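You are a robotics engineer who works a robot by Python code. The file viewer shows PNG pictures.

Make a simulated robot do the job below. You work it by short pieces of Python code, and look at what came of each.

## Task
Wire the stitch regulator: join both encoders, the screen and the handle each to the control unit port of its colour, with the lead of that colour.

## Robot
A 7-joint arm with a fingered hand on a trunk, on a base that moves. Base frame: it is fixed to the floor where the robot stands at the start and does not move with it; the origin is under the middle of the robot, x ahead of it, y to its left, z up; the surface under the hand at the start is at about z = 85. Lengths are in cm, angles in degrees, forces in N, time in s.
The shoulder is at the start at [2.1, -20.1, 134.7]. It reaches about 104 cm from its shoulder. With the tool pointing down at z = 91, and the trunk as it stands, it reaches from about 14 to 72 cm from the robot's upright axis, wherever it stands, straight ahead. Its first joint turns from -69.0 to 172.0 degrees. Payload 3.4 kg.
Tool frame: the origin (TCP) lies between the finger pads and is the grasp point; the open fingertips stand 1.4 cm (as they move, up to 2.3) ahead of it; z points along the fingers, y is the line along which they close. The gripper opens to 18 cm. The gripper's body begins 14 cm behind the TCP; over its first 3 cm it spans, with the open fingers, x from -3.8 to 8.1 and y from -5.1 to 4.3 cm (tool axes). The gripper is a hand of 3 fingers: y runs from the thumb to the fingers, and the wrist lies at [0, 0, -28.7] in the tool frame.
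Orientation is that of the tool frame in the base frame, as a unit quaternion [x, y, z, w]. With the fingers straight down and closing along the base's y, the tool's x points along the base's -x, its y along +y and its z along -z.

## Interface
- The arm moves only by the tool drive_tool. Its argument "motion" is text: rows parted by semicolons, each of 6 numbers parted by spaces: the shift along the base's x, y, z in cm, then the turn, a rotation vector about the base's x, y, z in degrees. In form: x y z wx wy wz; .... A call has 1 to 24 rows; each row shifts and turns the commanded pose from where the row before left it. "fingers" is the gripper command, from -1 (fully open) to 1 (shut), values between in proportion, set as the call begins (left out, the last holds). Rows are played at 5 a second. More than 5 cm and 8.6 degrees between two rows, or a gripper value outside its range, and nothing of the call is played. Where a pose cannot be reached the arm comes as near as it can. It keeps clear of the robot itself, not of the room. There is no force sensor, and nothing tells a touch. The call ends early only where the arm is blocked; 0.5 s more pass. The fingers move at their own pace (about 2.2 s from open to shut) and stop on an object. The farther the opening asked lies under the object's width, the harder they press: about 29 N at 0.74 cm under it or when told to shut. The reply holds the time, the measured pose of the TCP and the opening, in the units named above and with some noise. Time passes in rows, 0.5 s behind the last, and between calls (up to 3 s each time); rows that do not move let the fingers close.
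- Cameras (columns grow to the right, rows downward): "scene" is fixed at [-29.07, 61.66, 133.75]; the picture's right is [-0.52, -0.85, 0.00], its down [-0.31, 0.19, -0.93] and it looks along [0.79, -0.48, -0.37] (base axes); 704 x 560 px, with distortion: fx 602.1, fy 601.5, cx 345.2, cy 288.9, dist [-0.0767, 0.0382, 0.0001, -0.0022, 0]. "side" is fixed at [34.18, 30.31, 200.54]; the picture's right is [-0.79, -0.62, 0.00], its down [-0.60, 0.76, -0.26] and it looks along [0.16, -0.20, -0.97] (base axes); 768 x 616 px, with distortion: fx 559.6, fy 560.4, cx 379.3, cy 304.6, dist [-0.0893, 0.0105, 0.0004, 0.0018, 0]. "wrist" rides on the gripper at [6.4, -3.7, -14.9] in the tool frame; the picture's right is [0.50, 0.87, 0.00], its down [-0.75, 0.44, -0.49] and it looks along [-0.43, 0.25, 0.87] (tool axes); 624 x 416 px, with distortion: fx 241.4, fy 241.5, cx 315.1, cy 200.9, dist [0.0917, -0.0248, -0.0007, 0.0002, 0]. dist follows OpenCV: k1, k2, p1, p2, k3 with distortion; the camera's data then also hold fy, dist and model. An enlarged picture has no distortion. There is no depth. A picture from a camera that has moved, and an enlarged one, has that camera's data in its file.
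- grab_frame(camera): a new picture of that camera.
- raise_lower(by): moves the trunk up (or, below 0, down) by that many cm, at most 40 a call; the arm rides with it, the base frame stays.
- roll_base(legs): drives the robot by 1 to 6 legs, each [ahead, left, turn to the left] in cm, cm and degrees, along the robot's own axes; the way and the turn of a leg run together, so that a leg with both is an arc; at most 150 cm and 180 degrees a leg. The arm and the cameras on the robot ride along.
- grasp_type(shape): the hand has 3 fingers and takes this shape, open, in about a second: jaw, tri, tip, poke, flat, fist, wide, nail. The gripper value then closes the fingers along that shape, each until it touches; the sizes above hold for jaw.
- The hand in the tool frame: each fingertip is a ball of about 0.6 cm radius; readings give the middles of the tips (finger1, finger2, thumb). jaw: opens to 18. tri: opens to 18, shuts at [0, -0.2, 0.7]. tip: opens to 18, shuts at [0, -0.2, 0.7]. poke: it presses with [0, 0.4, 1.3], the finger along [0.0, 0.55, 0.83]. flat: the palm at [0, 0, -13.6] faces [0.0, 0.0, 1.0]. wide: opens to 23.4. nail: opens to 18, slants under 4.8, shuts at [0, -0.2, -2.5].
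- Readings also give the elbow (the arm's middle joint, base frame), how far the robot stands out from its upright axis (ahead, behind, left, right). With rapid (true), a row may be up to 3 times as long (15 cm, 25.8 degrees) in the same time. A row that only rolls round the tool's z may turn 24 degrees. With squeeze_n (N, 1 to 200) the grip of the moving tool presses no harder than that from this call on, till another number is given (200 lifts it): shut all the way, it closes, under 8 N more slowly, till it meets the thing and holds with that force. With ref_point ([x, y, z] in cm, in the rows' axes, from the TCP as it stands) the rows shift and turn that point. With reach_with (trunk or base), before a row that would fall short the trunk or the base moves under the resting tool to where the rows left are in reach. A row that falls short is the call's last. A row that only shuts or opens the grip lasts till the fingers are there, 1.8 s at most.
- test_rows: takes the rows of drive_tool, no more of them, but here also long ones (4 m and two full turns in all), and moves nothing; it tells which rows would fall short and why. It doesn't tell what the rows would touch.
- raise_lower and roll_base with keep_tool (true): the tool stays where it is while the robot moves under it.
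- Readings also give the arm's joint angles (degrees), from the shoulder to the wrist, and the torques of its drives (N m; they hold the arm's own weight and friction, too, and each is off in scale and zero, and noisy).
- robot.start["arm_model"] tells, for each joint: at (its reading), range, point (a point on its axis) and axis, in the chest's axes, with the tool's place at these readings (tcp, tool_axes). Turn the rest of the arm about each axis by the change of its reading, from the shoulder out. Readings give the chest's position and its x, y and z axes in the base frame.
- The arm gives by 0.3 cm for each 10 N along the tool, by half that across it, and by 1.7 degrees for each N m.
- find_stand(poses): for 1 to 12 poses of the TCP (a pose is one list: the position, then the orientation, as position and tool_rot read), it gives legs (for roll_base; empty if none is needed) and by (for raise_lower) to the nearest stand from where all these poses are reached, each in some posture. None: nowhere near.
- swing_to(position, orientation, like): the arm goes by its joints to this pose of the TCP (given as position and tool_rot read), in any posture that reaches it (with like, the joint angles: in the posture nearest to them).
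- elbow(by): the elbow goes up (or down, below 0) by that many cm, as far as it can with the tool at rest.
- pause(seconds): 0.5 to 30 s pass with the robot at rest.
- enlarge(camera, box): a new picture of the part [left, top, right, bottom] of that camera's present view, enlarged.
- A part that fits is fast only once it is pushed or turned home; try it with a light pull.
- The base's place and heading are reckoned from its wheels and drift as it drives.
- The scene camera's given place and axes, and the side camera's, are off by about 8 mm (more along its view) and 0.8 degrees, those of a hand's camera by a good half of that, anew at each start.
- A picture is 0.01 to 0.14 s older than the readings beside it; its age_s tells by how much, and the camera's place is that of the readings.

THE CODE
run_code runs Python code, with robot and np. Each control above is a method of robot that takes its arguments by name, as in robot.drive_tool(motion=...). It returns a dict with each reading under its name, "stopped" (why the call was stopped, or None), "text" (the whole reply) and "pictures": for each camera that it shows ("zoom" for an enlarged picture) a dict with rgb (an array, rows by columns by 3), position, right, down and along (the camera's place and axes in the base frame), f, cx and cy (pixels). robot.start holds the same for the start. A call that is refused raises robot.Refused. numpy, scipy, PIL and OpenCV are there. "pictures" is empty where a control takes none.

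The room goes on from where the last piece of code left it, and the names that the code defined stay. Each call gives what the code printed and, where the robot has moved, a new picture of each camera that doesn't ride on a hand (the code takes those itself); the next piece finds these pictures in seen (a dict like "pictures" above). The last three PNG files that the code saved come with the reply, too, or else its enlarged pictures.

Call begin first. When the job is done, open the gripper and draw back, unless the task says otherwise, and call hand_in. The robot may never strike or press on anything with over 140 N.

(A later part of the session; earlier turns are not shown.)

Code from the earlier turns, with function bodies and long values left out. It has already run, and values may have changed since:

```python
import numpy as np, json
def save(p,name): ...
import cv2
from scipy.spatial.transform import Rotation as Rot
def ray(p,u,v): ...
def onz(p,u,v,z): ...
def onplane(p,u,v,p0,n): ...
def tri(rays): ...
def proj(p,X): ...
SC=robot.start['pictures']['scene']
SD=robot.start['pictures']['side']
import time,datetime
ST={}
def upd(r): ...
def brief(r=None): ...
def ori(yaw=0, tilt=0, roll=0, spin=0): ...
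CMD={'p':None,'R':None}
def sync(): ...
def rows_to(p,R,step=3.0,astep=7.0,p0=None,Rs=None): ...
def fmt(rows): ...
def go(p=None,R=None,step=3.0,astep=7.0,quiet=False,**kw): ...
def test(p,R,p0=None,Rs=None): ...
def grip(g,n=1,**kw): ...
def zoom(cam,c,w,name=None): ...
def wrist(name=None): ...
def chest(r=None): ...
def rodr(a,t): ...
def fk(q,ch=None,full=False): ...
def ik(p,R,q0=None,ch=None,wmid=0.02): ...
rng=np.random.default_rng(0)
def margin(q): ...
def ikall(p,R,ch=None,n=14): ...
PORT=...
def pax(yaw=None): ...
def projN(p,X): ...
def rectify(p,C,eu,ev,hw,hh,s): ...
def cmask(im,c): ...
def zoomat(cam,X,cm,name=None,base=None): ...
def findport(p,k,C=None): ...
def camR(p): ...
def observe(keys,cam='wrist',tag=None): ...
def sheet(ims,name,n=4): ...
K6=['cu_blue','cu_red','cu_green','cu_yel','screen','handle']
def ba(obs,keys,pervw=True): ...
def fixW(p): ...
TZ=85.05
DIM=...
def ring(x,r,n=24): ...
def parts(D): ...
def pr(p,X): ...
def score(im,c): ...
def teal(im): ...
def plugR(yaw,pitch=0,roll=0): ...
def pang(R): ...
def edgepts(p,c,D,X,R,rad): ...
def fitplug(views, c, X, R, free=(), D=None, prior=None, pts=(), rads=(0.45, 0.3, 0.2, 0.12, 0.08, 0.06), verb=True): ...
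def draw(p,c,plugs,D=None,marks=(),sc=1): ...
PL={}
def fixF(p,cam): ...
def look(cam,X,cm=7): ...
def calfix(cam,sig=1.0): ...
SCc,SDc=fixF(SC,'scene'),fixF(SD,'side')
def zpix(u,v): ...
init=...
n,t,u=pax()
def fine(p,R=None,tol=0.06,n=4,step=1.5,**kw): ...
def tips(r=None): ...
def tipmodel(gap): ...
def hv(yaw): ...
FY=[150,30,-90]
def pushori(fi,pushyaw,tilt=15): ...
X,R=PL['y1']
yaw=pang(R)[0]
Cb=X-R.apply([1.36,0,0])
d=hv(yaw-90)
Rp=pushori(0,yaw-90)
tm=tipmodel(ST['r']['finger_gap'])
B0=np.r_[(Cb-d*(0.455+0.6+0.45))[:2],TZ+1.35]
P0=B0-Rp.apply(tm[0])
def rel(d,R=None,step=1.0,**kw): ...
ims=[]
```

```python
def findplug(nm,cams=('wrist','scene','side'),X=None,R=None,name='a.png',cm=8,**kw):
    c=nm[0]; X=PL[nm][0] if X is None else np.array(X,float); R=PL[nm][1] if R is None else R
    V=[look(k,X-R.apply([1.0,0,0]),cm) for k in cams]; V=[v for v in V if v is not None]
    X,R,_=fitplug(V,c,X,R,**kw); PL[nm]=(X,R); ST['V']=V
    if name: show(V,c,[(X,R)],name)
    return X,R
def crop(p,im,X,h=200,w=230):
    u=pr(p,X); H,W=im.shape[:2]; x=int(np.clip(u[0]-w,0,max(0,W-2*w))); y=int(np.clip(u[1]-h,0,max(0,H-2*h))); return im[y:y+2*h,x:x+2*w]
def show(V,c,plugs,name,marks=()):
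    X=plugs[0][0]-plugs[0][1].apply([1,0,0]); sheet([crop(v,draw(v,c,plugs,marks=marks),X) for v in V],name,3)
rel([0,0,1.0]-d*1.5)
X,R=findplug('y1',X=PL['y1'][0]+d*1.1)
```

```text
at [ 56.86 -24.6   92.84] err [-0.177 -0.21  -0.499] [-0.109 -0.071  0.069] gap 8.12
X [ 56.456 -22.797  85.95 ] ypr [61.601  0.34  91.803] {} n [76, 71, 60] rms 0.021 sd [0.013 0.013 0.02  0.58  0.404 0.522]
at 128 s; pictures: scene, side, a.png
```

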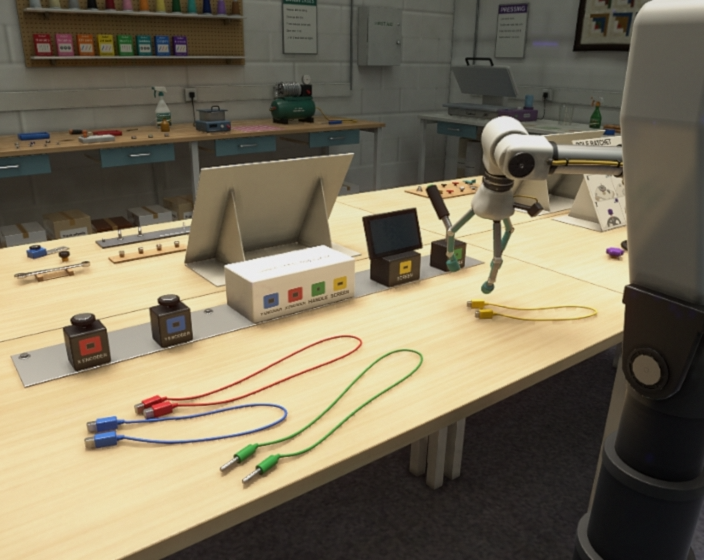

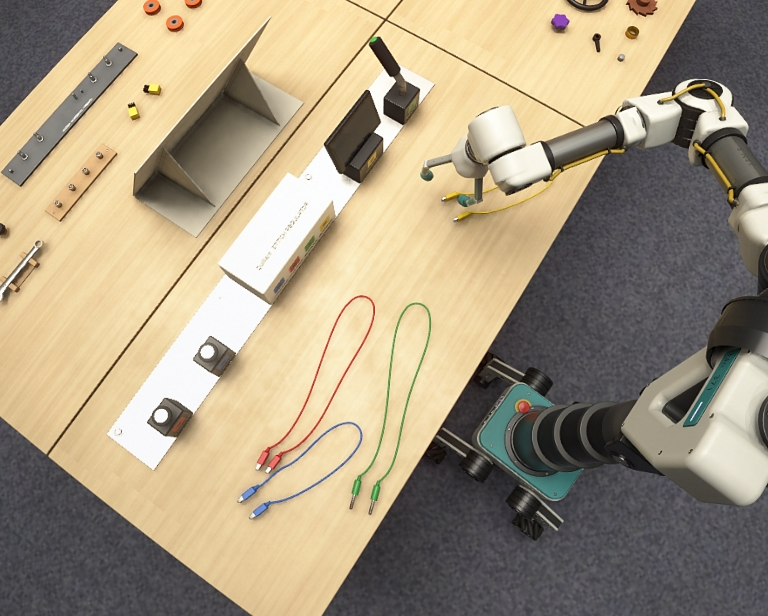

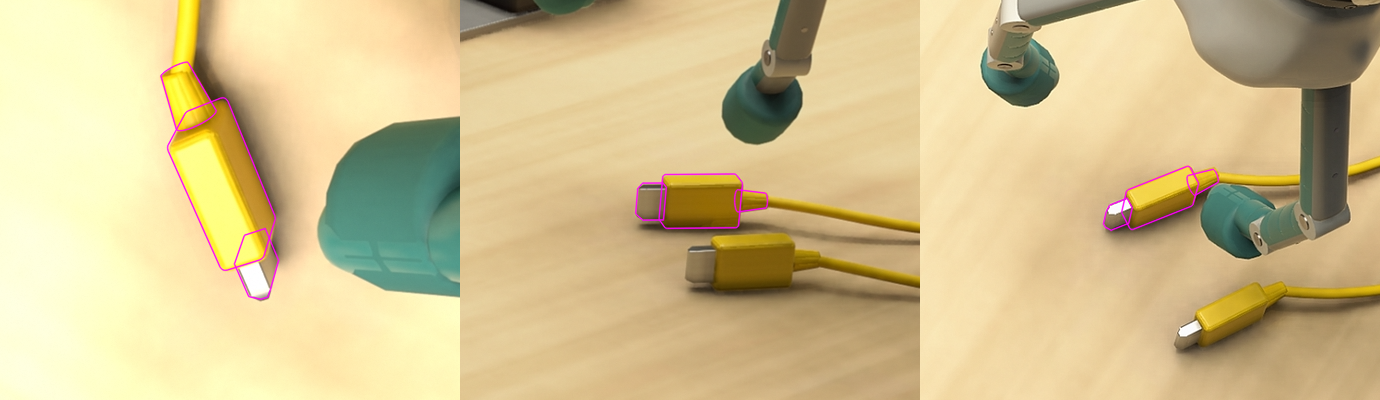

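```python
BIAS=CMD['p']-ST['p']
def go(p=None,R=None,step=3.0,astep=7.0,quiet=False,**kw):
    p=CMD['p'] if p is None else np.array(p,float); R=CMD['R'] if R is None else R
    rows=rows_to(p,R,step,astep)
    for i in range(0,len(rows),24):
        r=upd(robot.drive_tool(motion=fmt(rows[i:i+24]),**kw))
        if r['stopped']:
            print('STOPPED',r['stopped']); print(r['text']); sync(); BIAS[:]=0; return r
    CMD['p']=p.copy(); CMD['R']=R
    e=ST['p']-p+BIAS; ea=(ST['R']*R.inv()).as_rotvec(degrees=True)
    if not quiet or np.linalg.norm(e)>0.6 or np.linalg.norm(ea)>1.2: print('at',ST['p'],'err',e,ea,'gap',r['finger_gap'])
    return r
def goto(p,R=None,learn=0.5,**kw):
    kw.setdefault('quiet',True); r=go(np.array(p,float)+BIAS,R,**kw); e=CMD['p']-ST['p']-BIAS
    if np.linalg.norm(e)<0.8: BIAS[:]+=learn*e
    return r
def fine(p,R=None,tol=0.08,n=4,step=1.5,**kw):
    p=np.array(p,float)
    for i in range(n):
        r=goto(p,R,step=step,**kw)
        if r['stopped'] or np.linalg.norm(ST['p']-p)<tol: break
    print('fine: err',ST['p']-p,'bias',BIAS,'iters',i); return r
def path(pts,R=None):
    rows=[]; p0=CMD['p']
    for p in pts: rows.append(np.r_[np.array(p)+BIAS-p0,0,0,0]); p0=np.array(p)+BIAS
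    r=upd(robot.drive_tool(motion=fmt(rows))); CMD['p']=p0
    if r['stopped']: print('STOPPED',r['stopped']); sync(); BIAS[:]=0
    return r
yaw=pang(R)[0]; Cb=X-R.apply([1.36,0,0]); d=hv(yaw-90); up=np.array([0,0,1.])
O=np.r_[Cb[:2],TZ]+d*0.455
def arc(th,pre=0.12,T=0.91,W=1.8):
    a=np.radians(th); cx,cz=-T+0.05,W
    return O+d*(cx*np.cos(a)+cz*np.sin(a)-0.05)+up*(-cx*np.sin(a)+cz*np.cos(a)+0.6-pre)
toff=CMD['R'].apply(tm[0])
goto(arc(0)-toff+[0,0,1.5]); fine(arc(0)-toff+[0,0,0.5]); goto(arc(0)-toff,learn=0,step=.3); print(tips()[0]-arc(0),ST['r']['joint torques'])
ims=[look('wrist',Cb+d,8)['rgb']]
for ths in [(7,14,21),(28,35,42),(49,56,63)]:
    path([arc(t)-toff for t in ths]); print(tips()[0]-arc(ths[-1]),ST['r']['joint torques']); ims.append(look('wrist',Cb+d,8)['rgb'])
sheet(ims,'a.png',2); save(look('scene',Cb,8),'b.png')
```

```text
fine: err [-0.186  0.071  0.079] bias [0.202 0.144 0.406] iters 3
[0.006 0.131 0.234] [19.9, 3.56, 9.44, 3.31, -1.02, 0.37, -0.23]
[ 0.232 -0.039  0.096] [21.17, 3.34, 9.45, 3.62, -0.91, 0.43, -0.24]
[-0.02  -0.041 -0.063] [21.65, 2.66, 9.29, 4.18, -0.9, 0.4, -0.15]
[-0.098  0.113  0.038] [21.72, 3.7, 10.41, 4.51, -1.13, 0.46, -0.23]
at 136 s; pictures: scene, side, a.png, b.png
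```

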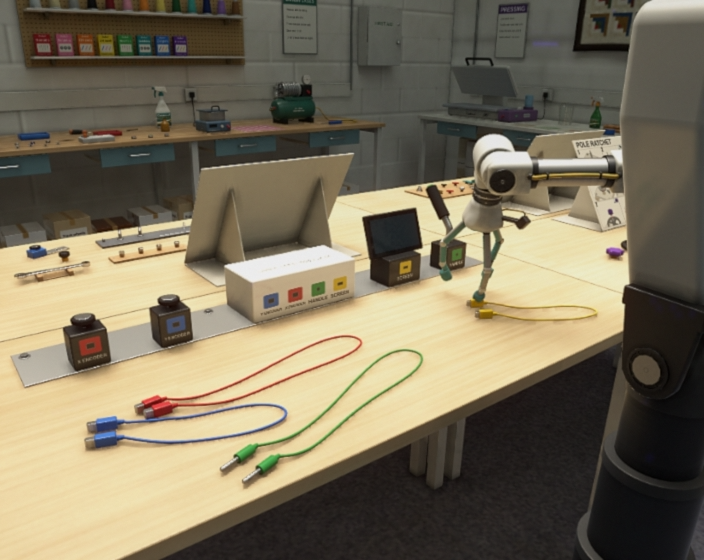

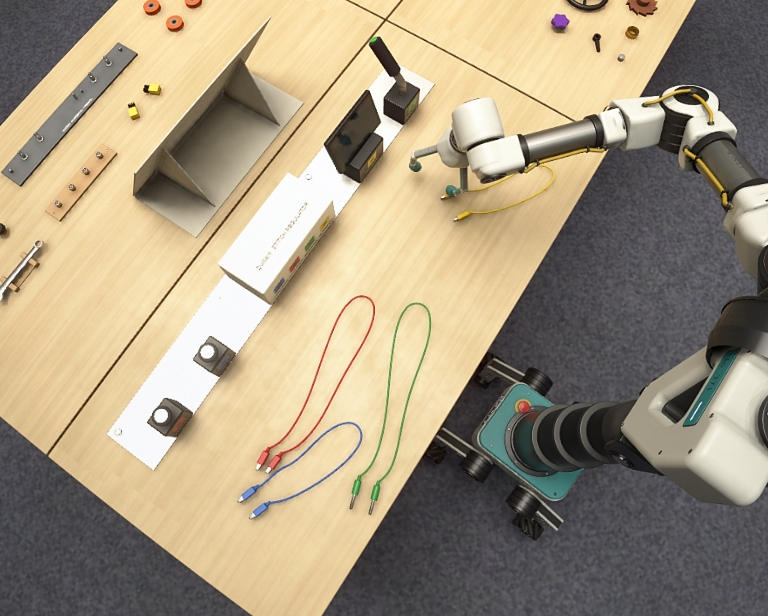

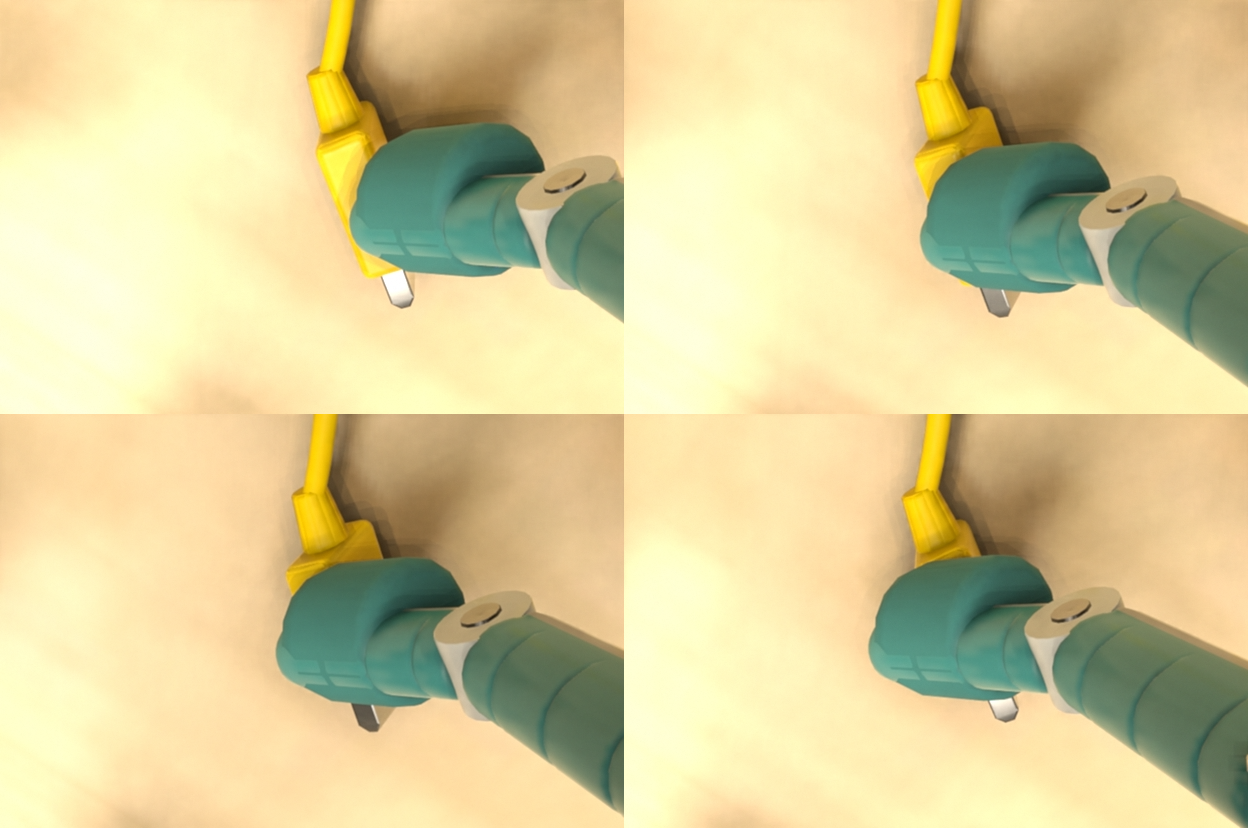

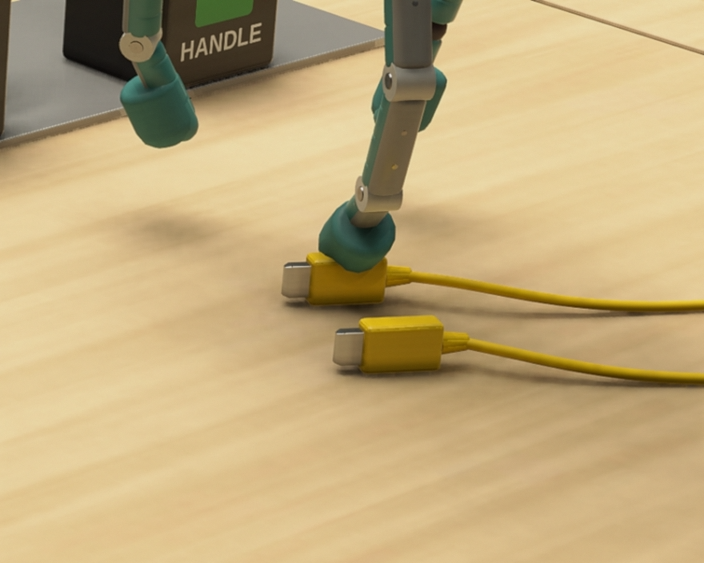

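```python
rel([0,0,3]); rel([-1,0,5],step=2)
FD=np.array([[.866,.5,0],[-.866,.5,0],[0,-1,0.]])
def gripR(e=28,a=20,third=0):
    # tool orientation relative to a level frame (x = plug axis, z up) at pick-up; hand offset to the left by a, up by e
    e,a=np.radians([e,a]); zt=np.array([np.cos(e)*np.cos(a),-np.cos(e)*np.sin(a),-np.sin(e)]); u=np.array([0,0,1.])-zt*zt[2]; u/=np.linalg.norm(u)
    A=np.array([u,np.cross(zt,u),zt]).T; f=FD[third]/np.linalg.norm(FD[third]); B=np.array([f,np.cross([0,0,1],f),[0,0,1]]).T
    return Rot.from_matrix(A@B.T)
RZ=lambda a:Rot.from_euler('z',a,degrees=True); RX=lambda a:Rot.from_euler('x',a,degrees=True)
def report(p,R,q0=None,ch=None):
    q,e=ik(np.array(p,float),R,q0,ch); P=fk(q,ch,full=True)[2]; cam=p+R.apply([6.4,-3.7,-14.9])
    print(np.round(q),'err %.2f'%e,'marg %.0f'%margin(q),'elbow',P[3].round(),'wrist',P[5].round(),'cam',cam.round(1)); return q
Rg=gripR()
q=report([55,-24,86.3],RZ(61.6)*Rg)
q=report([55,-24,95],RZ(30)*RX(45)*Rg,q)
q2=report(PORT['cu_yel']-pax()[0]*2,RZ(5)*RX(90)*Rg,q)
q2=report(PORT['screen']-pax()[0]*2,RZ(5)*RX(90)*Rg,q)
for p,R in [([55,-24,86.3],RZ(61.6)*Rg),(PORT['cu_yel']-pax()[0]*2,RZ(5)*RX(90)*Rg),(PORT['screen']-pax()[0]*2,RZ(5)*RX(90)*Rg)]:
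    print('--')
    for q in ikall(p,R,n=10): print('   ',np.round(q),round(margin(q)),fk(q,full=True)[2][3].round())
brief()
```

```text
[ 10.  67. -52. 109.  50.  -1.  60.] err 0.00 marg 35 elbow [  7. -54. 118.] wrist [ 36. -41. 100.] cam [ 42.2 -26.8  96.6]
[-10.  41.  -1. 124.  58. -50.  94.] err 0.00 marg 20 elbow [  0. -45. 105.] wrist [ 36. -39. 111.] cam [ 47.7 -28.5 109.3]
[ 10.   2. -16.  93.  36. -34. 128.] err 0.00 marg 25 elbow [ 12. -21.  97.] wrist [ 48. -16.  98.] cam [ 63.2 -11.3  99.5]
[ 13.  18.  -5.  90.  66. -40. 111.] err 0.00 marg 41 elbow [ 13. -32. 100.] wrist [ 50. -34.  98.] cam [ 64.8 -29.9  99.4]
--
    [  7.  64. -50. 100.  -2.   7. 110.] 44 [  6. -54. 116.]
    [ 10.  67. -54. 108.  41.   1.  69.] 36 [  7. -54. 118.]
    [  7.  66. -46. 110.  65.  -5.  46.] 34 [  6. -54. 117.]
    [-11.  33.   0. 111.  72. -46.  15.] 33 [ -1. -41. 102.]
    [ -1.   2.  25. 110.  57. -79.  -1.] 25 [  4. -23.  96.]
    [ 85.  -3. 137.  92. -42. -96. -92.] 10 [ 40. -20. 129.]
--
    [ 34.  33. -65.  75. -73.  -5. -78.] 56 [ 22. -39. 107.]
    [  25.   27.  -43.   75. -102.    8.  -63.] 50 [ 19. -36. 103.]
    [ 10.   2. -16.  93.  36. -34. 128.] 25 [ 12. -21.  97.]
--
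    [  20.   37.  -37.   70.  -46.   18. -117.] 55 [ 16. -42. 105.]
    [  16.   28.  -19.   68.  -71.   29. -105.] 51 [ 15. -37. 102.]
    [ 47.  52. -76.  89. 115.   6. 109.] 49 [ 22. -48. 117.]
    [  67.   49. -107.   69. -122.  -23.    3.] 40 [ 27. -47. 123.]
    [ 13.  11.   3.  89.  62. -48. 106.] 34 [ 14. -28.  99.]
    [ 81. -12. 129.  74. -21. -85.  27.] 11 [ 40. -14. 126.]
t 138.0 pos [60.37, -26.48, 96.73] rot [-0.054, 0.99, -0.06, 0.117] gap 8.13 tips [[4.08, 2.37, 0.74], [-4.16, 2.36, 0.7], [-0.03, -4.69, 0.68]] J [58.7, 49.5, -67.8, 111.2, 55.2, -92.3, -40.2] stopped None
at 138 s; pictures: scene, side
```

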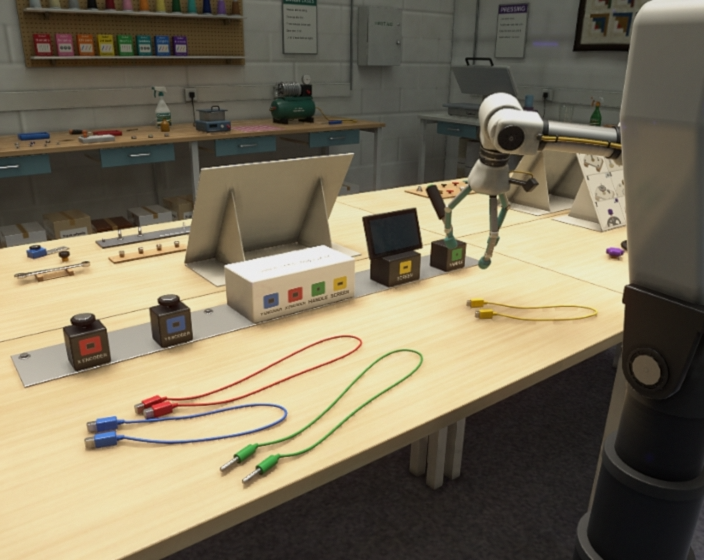

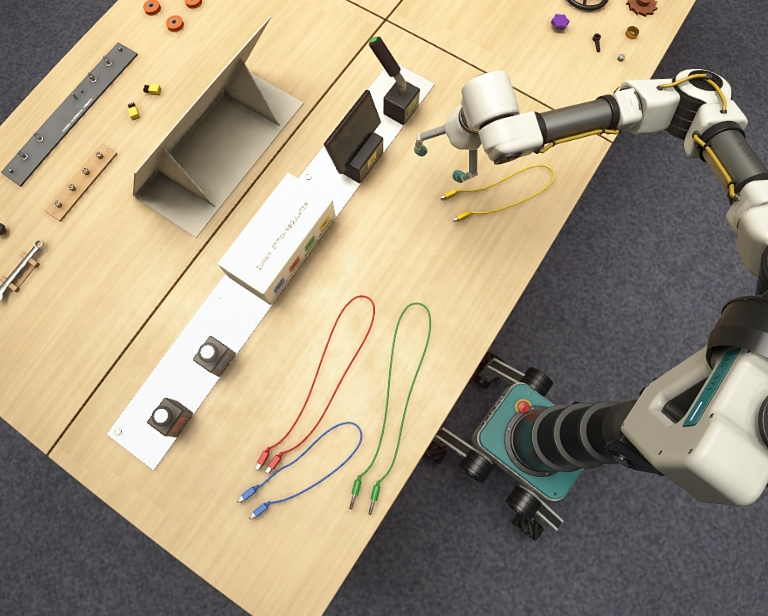

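```python
def gval(gap): return 1-gap/9.0
grip(gval(3.0),3)
Rp=RZ(61.6)*Rg
print(test([55,-24,94],Rp))
goto([55,-24,94],Rp); goto([55,-24,90.5],Rp); brief()
X,R=findplug('y1'); print(ST['r']['elbow'])
```

```text
gap 2.81 tips [[1.74, 0.96, 0.78], [-1.84, 1.12, 0.85], [-0.04, -2.14, 0.65]] pos [60.34, -26.52, 96.77]
every row is in reach
fingertips at the last pose, as now bent (base frame): [[56.1, -23.0, 95.0], [56.2, -25.4, 92.3], [53.7, -22.7, 92.3]]
t 145.6 pos [55.05, -24.02, 90.35] rot [0.696, 0.502, 0.511, -0.054] gap 2.83 tips [[1.74, 0.96, 0.78], [-1.84, 1.12, 0.85], [-0.04, -2.14, 0.65]] J [1.1, 66.9, -36.4, 116.2, 58.9, -10.6, 52.2] stopped None
X [ 56.641 -22.971  86.018] ypr [67.931  2.093 84.051] {} n [52, 51, 33] rms 0.030 sd [0.03  0.022 0.027 1.03  0.818 0.773]
[4.97, -54.8, 117.66]
at 146 s; pictures: scene, side, a.png
```

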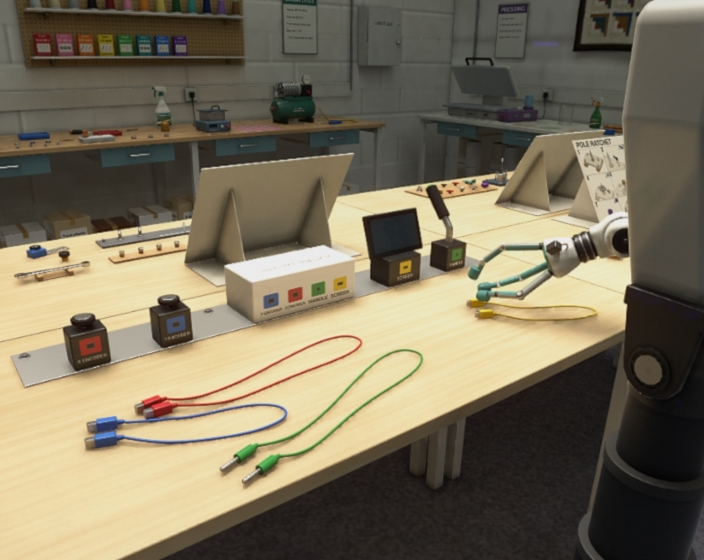

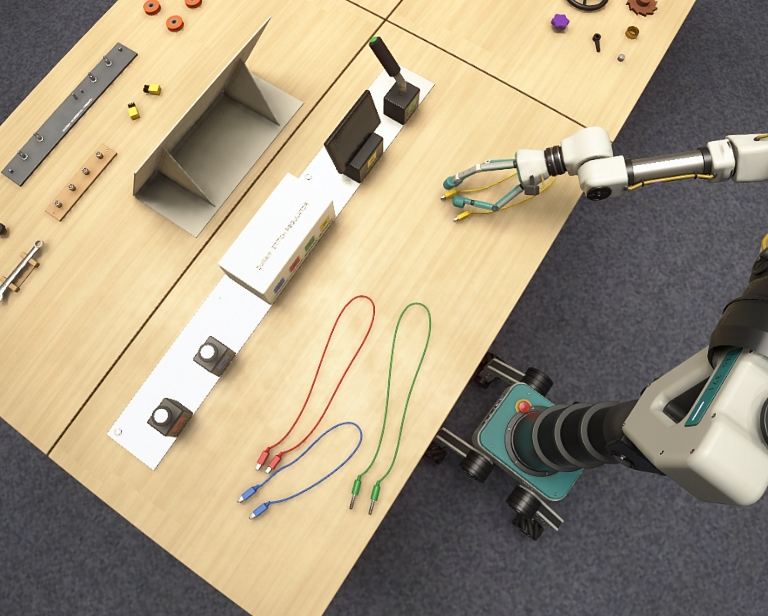

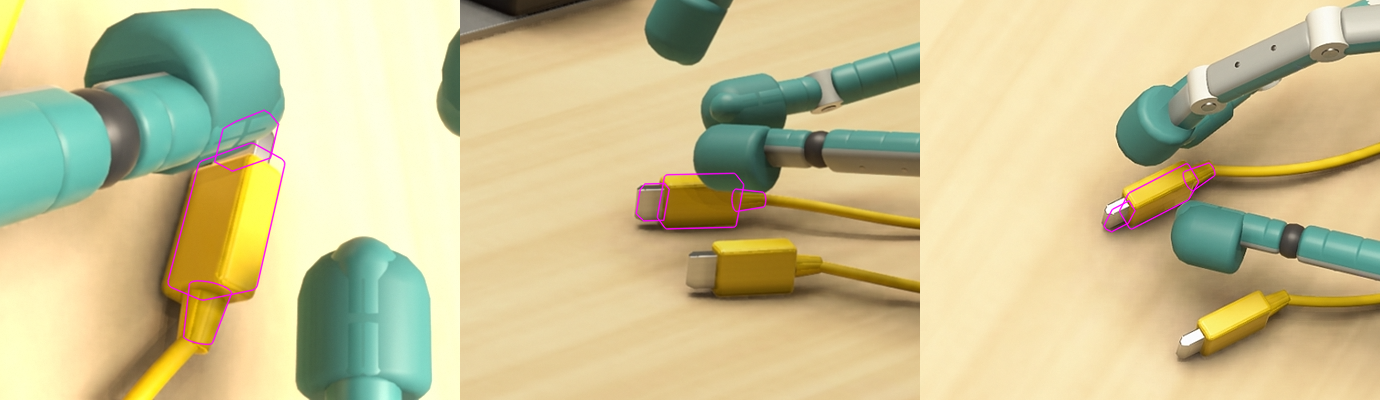

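```python
upd(robot.pause(seconds=1.0)); brief()
X0,R0p=np.array([56.456,-22.797,85.95]),plugR(61.6,0,90)
Xf,Rf=findplug('y1',cams=('scene','side'),X=X0,R=R0p,prior=[1,1,.05,1,1,20],name='b.png')
Xw,Rw=findplug('y1',cams=('wrist',),X=X0,R=R0p,prior=[1,1,.02,1,1,20])
ims=observe(K6,tag=20)
```

```text
t 146.6 pos [55.05, -24.0, 90.36] rot [0.696, 0.502, 0.511, -0.054] gap 2.83 tips [[1.74, 0.96, 0.78], [-1.84, 1.12, 0.85], [-0.04, -2.14, 0.65]] J [1.1, 66.8, -36.4, 116.2, 58.9, -10.6, 52.2] stopped None
X [ 56.414 -22.608  86.162] ypr [61.815 -1.043 72.53 ] {} n [54, 20] rms 0.021 sd [0.033 0.038 0.025 1.85  1.208 0.919]
X [ 56.573 -23.176  85.944] ypr [66.131  0.964 89.464] {} n [80] rms 0.015 sd [0.042 0.028 0.04  0.971 1.459 1.904]
cu_yel [72.821 -0.103 89.299]; handle [ 75.865 -35.637  89.255];
at 147 s; pictures: scene, side, b.png, a.png
```

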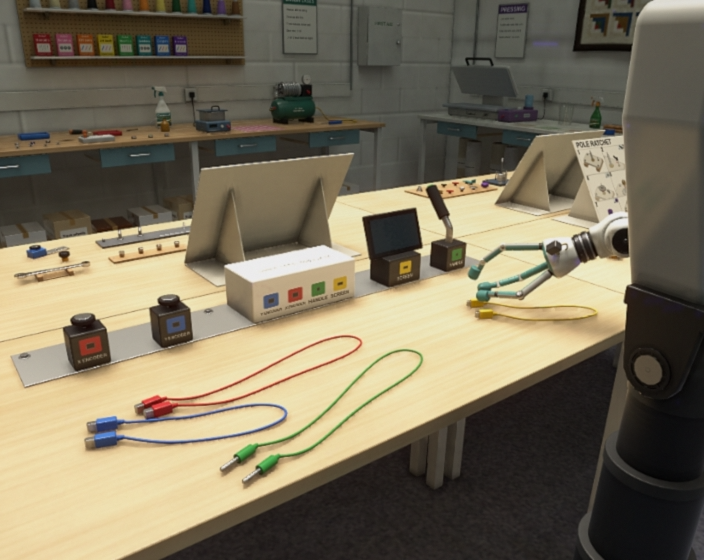

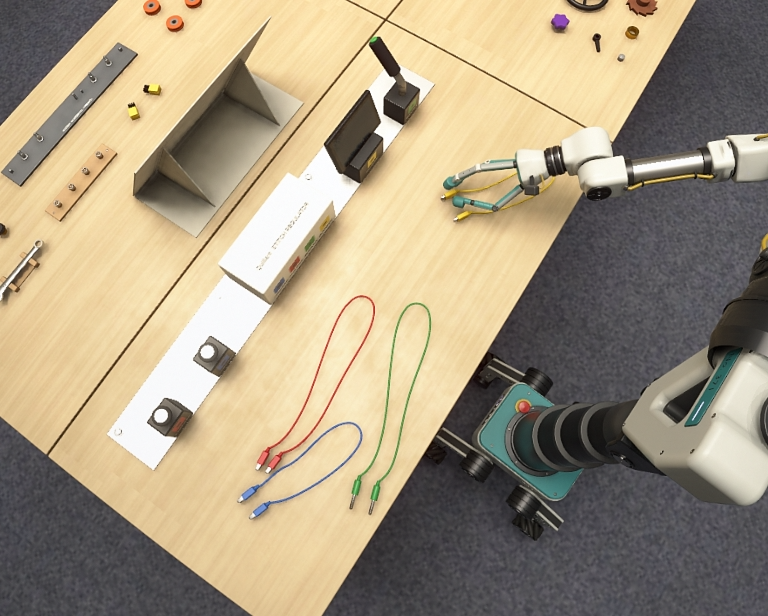

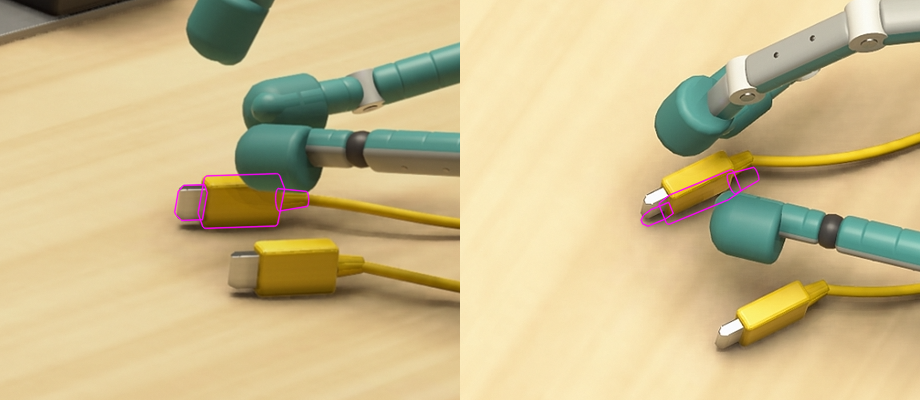

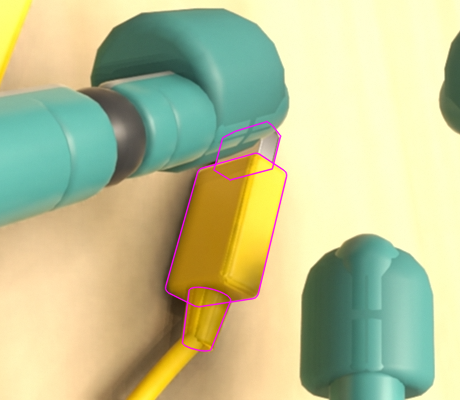

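```python
def ontable(nm,X=None,yaw=None,cams=('wrist','scene','side'),name='a.png',roll=-90):
    c=nm[0]; X=np.array(PL[nm][0] if X is None else X,float); yaw=pang(PL[nm][1])[0] if yaw is None else yaw
    X[2]=TZ+DIM[c]['W' if roll else 'T']/2
    X,R=findplug(nm,cams,X,plugR(yaw,0,roll),name=None,prior=[1,1,.02,.2,.2,20] if not roll else [1,1,.02,.2,20,.2],rads=(.8,.6,.45,.3,.2),verb=False)
    X,R,_=fitplug(ST['V'],c,X,R,prior=[1,1,.1,3,3,3],rads=(.2,.12,.08,.06)); PL[nm]=(X,R)
    if name: show(ST['V'],c,[(X,R)],name)
    return X,R
X,R=ontable('y1',Xw,66)
def pinchpose(nm,Rg,third=0,back=1.85,h=1.0,wid=None):
    X,R=PL[nm]; yaw=pang(R)[0]; Rt=RZ(yaw)*Rg; D=DIM[nm[0]]; wid=D['T'] if wid is None else wid
    l=Rg.apply(np.cross([0,0,1],FD[third])); r=(wid+1.2)/abs(l[1])/1.732
    mid=-0.5*r*FD[third]+[0,0,.7]; M=np.r_[(X-back*hv(yaw))[:2],TZ+h]
    return M-Rt.apply(mid),Rt,2*r-1.2
P,Rt,gap=pinchpose('y1',Rg,h=1.1); print(P,gap)
fine(P+[0,0,2],Rt); goto(P+[0,0,.6],step=.5); fine(P,n=2); 
def inplug(nm,pts): X,R=PL[nm]; return R.inv().apply(np.array(pts)-X)
print(tips(),inplug('y1',tips()))
findplug('y1',name='b.png',rads=(.2,.12,.08,.06))
```

```text
X [ 56.83  -23.067  85.92 ] ypr [ 64.812   0.618 -84.173] {} n [38, 54, 56] rms 0.029 sd [0.022 0.018 0.021 1.184 0.671 0.578]
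[ 55.82  -24.962  87.051] 1.392915127813631
fine: err [0.02  0.112 0.079] bias [0.012 0.214 0.378] iters 3
fine: err [-0.01  -0.088  0.149] bias [0.161 0.336 0.2  ] iters 1
[[ 56.935 -23.884  88.591]
 [ 57.329 -26.195  85.879]
 [ 54.552 -23.707  85.929]] [[-0.666 -2.709 -0.169]
 [-2.619 -0.169 -1.775]
 [-1.548  0.156  1.782]]
X [ 56.827 -23.076  85.872] ypr [ 65.682   0.223 -88.282] {} n [67, 23, 63] rms 0.027 sd [0.018 0.013 0.022 0.873 0.665 0.904]
at 152 s; pictures: scene, side, a.png, b.png
```

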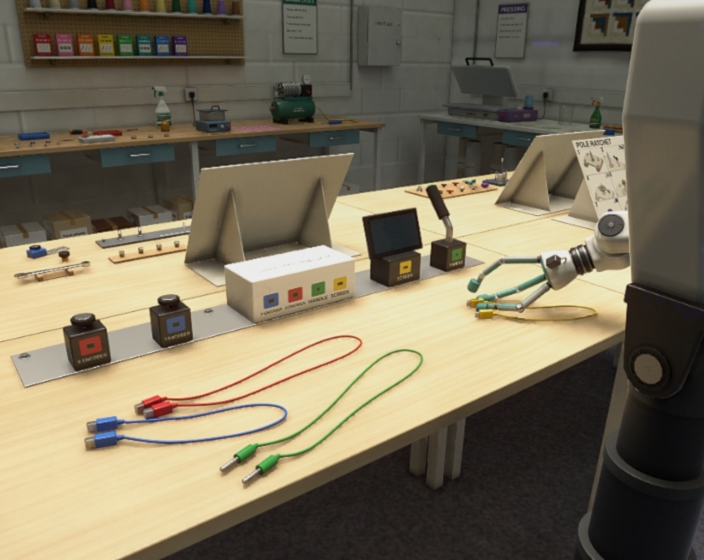

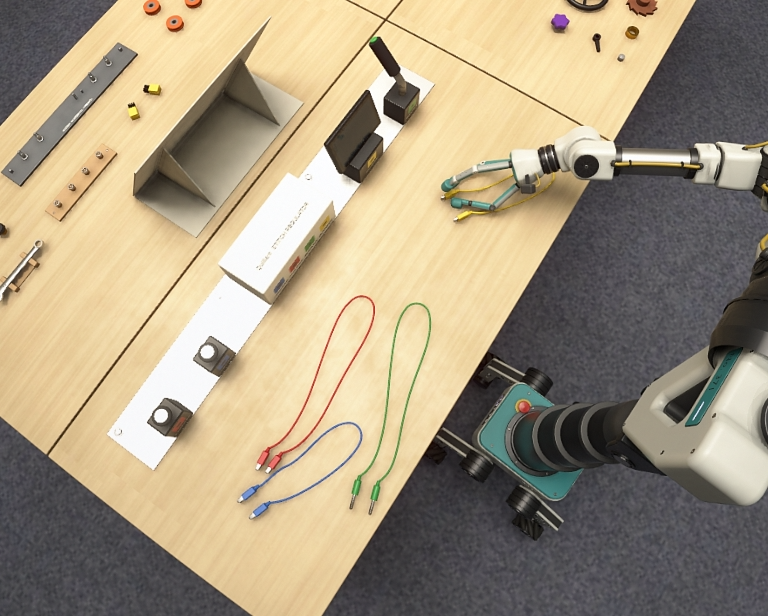

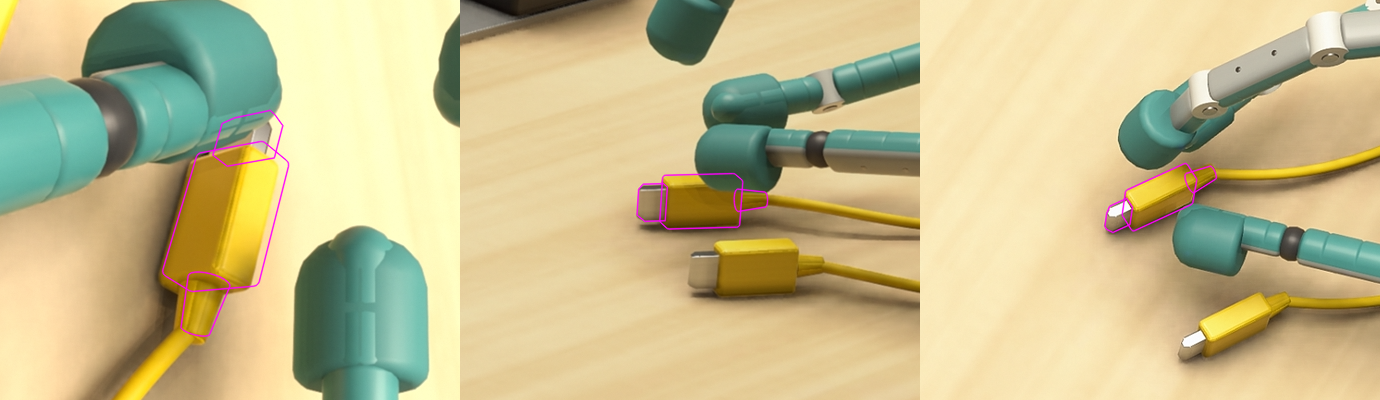

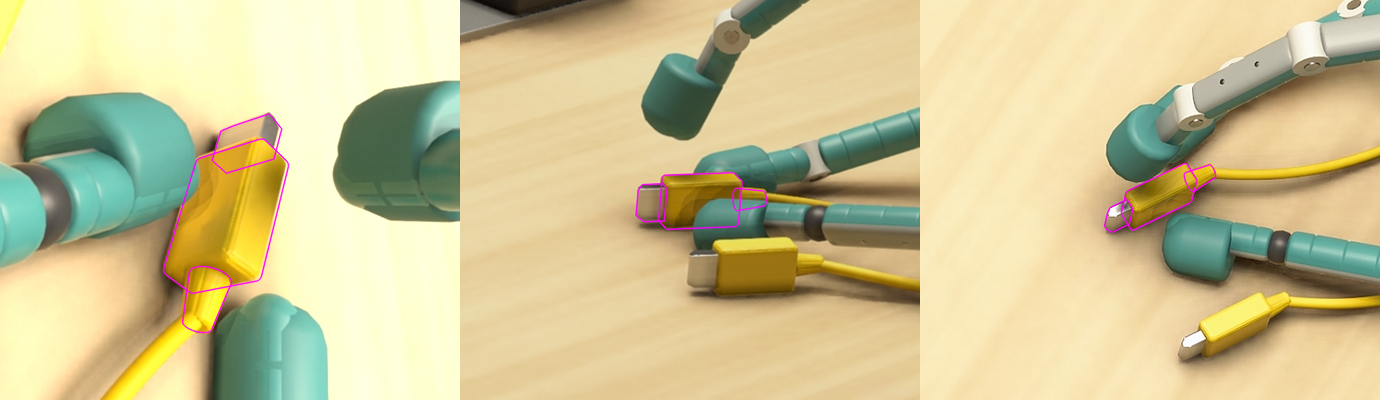

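```python
def rad(): t=np.array(ST['r']['fingertips']); return np.hypot(t[:,0],t[:,1])
for gp in [1.5,1.0,0.6]:
    grip(gval(gp),3); print('r',rad())
X,R=findplug('y1'); print(inplug('y1',tips()))
```

```text
gap 1.62 tips [[1.14, 0.71, 0.62], [-1.19, 0.68, 0.69], [0.01, -1.39, 0.75]] pos [55.85, -24.95, 87.08]
r [1.343 1.371 1.39 ]
gap 1.06 tips [[0.52, 0.28, 0.51], [-0.91, 0.53, 0.66], [0.04, -1.03, 0.71]] pos [55.85, -24.96, 87.08]
r [0.591 1.053 1.031]
gap 1.27 tips [[0.28, 0.17, 0.47], [-0.76, 0.51, 0.63], [0.07, -1.03, 0.52]] pos [55.9, -24.96, 87.05]
r [0.328 0.915 1.032]
X [ 56.955 -23.518  86.024] ypr [  59.389    7.792 -105.55 ] {} n [15, 20, 19] rms 0.036 sd [0.048 0.034 0.043 2.373 1.345 2.103]
[[-1.07  -1.214 -0.312]
 [-1.559 -0.376 -0.843]
 [-1.242 -0.81   0.825]]
at 156 s; pictures: scene, side, a.png
```

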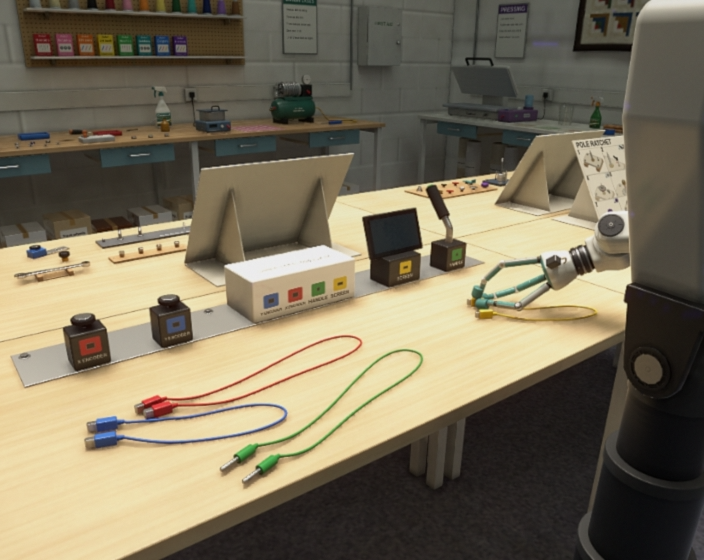

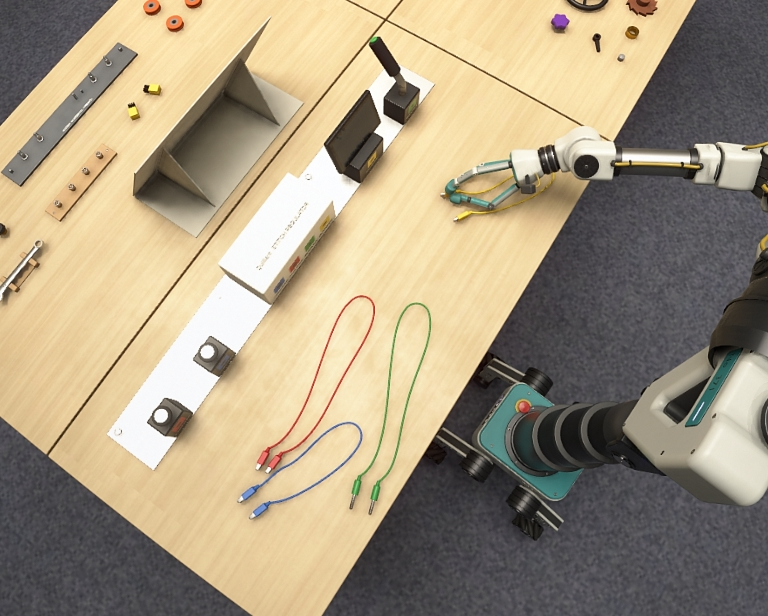

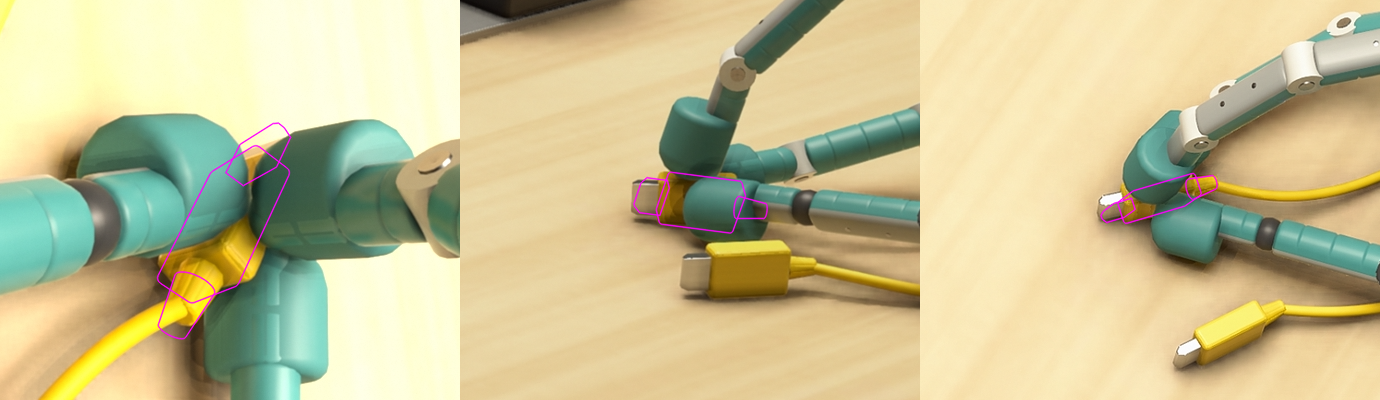

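```python
rel([0,0,4],step=0.8); print(rad()); brief()
c=tips().mean(0)
V=[look(k,c,6) for k in ('wrist','scene','side')]
def grid(v,X,sc=2,h=130,w=160):
    u=pr(v,X); H,W=v['rgb'].shape[:2]; x=int(np.clip(u[0]-w,0,W-2*w)); y=int(np.clip(u[1]-h,0,H-2*h)); v['_crop']=(x,y,sc)
    return cv2.resize(v['rgb'][y:y+2*h,x:x+2*w],None,fx=sc,fy=sc,interpolation=cv2.INTER_CUBIC)
sheet([V[0]['rgb'],grid(V[1],c),grid(V[2],c)],'a.png',2)
```

```text
[0.298 0.915 1.032]
t 157.2 pos [55.92, -24.91, 90.84] rot [0.681, 0.521, 0.51, -0.069] gap 1.27 tips [[0.19, 0.23, 0.38], [-0.76, 0.51, 0.63], [0.07, -1.03, 0.52]] J [-0.2, 63.7, -26.0, 113.8, 85.5, -20.5, 25.4] stopped None
at 157 s; pictures: scene, side, a.png
```

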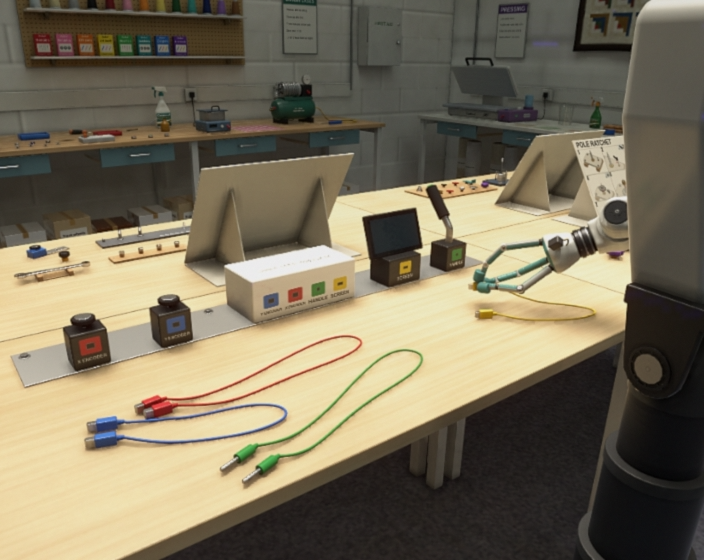

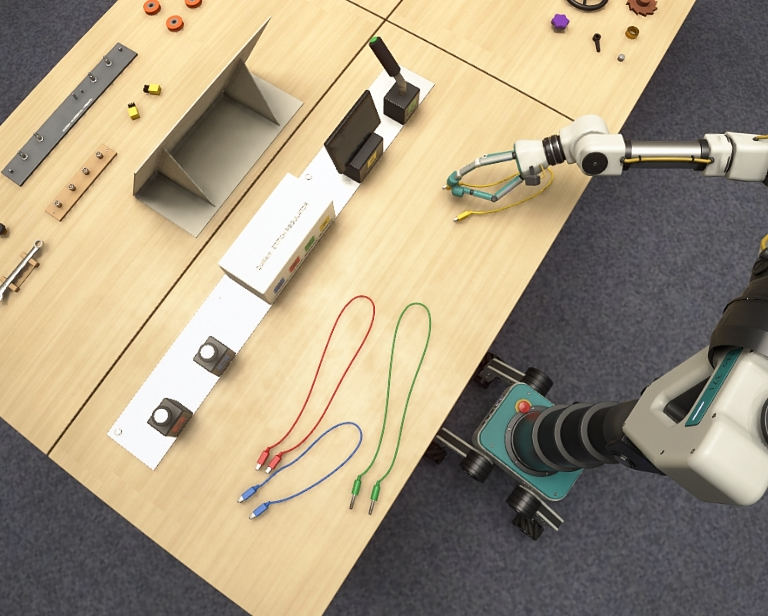

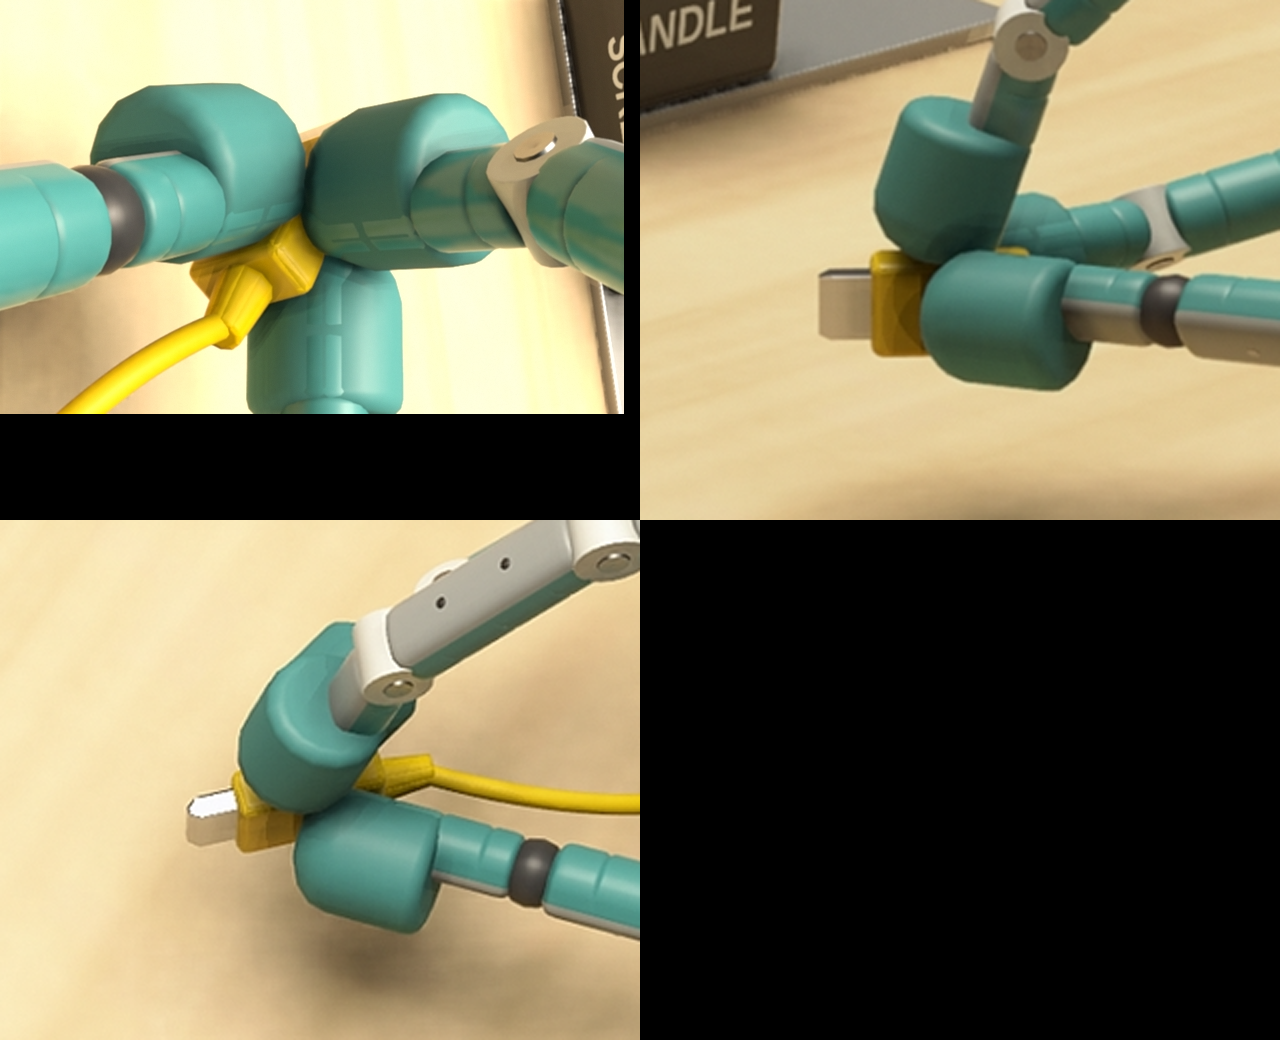

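```python
THR={'y':0.98,'r':0.62,'b':0.25,'g':0.25}
def bodymask(p,c):
    h=cv2.cvtColor(cv2.GaussianBlur(p['rgb'],(0,0),0.8),cv2.COLOR_RGB2HSV).astype(int); H,S,V=h[...,0],h[...,1],h[...,2]
    if c=='y': return (H>15)&(H<36)&((S>185)|((S>125)&(H>24)&(V>200)))
    if c=='r': return ((H<7)|(H>170))&(S>110)
    if c=='b': return (H>100)&(H<125)&(S>70)
    if c=='g': return (H>42)&(H<72)&(S>70)
def regionfit(views,c,X,R,sig=(.4,.4,.4,15,10,10),iters=30,pop=70,verb=False):
    Ps=parts(DIM[c]); AP=np.vstack(Ps); n0,n1=len(Ps[0]),len(Ps[0])+len(Ps[1]); W=[]; sig=np.array(sig,float)
    for p in views:
        sc=p['f']/((X-p['position'])@p['along']); k=22/sc; m=bodymask(p,c); t=teal(p['rgb'])&~m
        w=np.where(m,1.,-1.); w[t]=-0.02; u=pr(p,X-R.apply([1.3,0,0])); w=cv2.resize(w.astype('f4'),None,fx=k,fy=k,interpolation=cv2.INTER_AREA)
        W.append((k,w))
    def cost(x):
        Xc=X+x[:3]; Rc=R*Rot.from_rotvec(x[3:],degrees=True); A=Xc+Rc.apply(AP); tot=0
        for p,(k,w) in zip(views,W):
            u=(((pr(p,A)+.5)*k-.5)*16).astype('i4'); im=np.zeros(w.shape,'u1')
            cv2.fillConvexPoly(im,cv2.convexHull(u[:n0]),1,8,4); cv2.fillConvexPoly(im,cv2.convexHull(u[n1:]),1,8,4)
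            if (p['position']-Xc)@Rc.apply([1,0,0])>0: cv2.fillConvexPoly(im,cv2.convexHull(u[n0:n1]),0,8,4)
            tot-=float((w*im).sum())
        return tot/22**2+0.01*np.sum((x/sig)**2)
    mu=np.zeros(6); Cv=np.diag(sig**2); best=(cost(mu),mu)
    for it in range(iters):
        S=rng.multivariate_normal(mu,Cv,pop); cs=np.array([cost(s) for s in S]); o=np.argsort(cs)[:pop//6]
        if cs[o[0]]<best[0]: best=(cs[o[0]],S[o[0]])
        dd=S[o]-mu; Cv=0.45*Cv+0.55*dd.T@dd/len(o); mu=S[o].mean(0)
    x=mu if cost(mu)<best[0]+.02 else best[1]
    Xc=X+x[:3]; Rc=R*Rot.from_rotvec(x[3:],degrees=True)
    if verb: print('region',Xc,pang(Rc),round(cost(x),2))
    return Xc,Rc
t0=time.time()
X,R=regionfit(V,'y',np.array([57.1,-23.3,89.8]),plugR(57,0,-75),verb=True); print(time.time()-t0)
X2,R2,_=fitplug(V,'y',X,R,prior=[.1,.1,.1,3,3,3],rads=(.12,.08,.06))
def showbig(V,c,plugs,name,marks=(),n=2):
    ims=[]; X=plugs[0][0]-plugs[0][1].apply([1,0,0])
    for v in V:
        sc=1 if v['cam']=='wrist' else 2; im=draw(v,c,plugs,marks=marks,sc=sc); u=pr(v,X)*sc; H,W=im.shape[:2]; w,h=312,207
        x=int(np.clip(u[0]-w,0,max(0,W-2*w))); y=int(np.clip(u[1]-h,0,max(0,H-2*h))); v['_crop']=(x,y,sc); ims.append(im[y:y+2*h,x:x+2*w])
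    sheet(ims,name,n)
showbig(V,'y',[(X2,R2)],'a.png'); sheet([(bodymask(v,'y')[...,None]*np.array([255,255,0])+teal(v['rgb'])[...,None]*np.array([0,0,255])).astype('u1')[::2,::2] for v in V],'b.png')
PL['y1']=(X2,R2); print(inplug('y1',tips()))
```

```text
region [ 57.29  -23.726  89.468] [ 47.334  -6.353 -88.281] -3.36
2.816768169403076
X [ 57.299 -23.713  89.443] ypr [ 48.718  -4.745 -81.924] {} n [16, 19, 22] rms 0.019 sd [0.04  0.039 0.036 3.28  1.266 1.384]
[[-1.467 -1.318  0.3  ]
 [-1.553 -0.692 -0.502]
 [-1.561 -0.459  1.235]]
at 157 s; pictures: a.png, b.png
```

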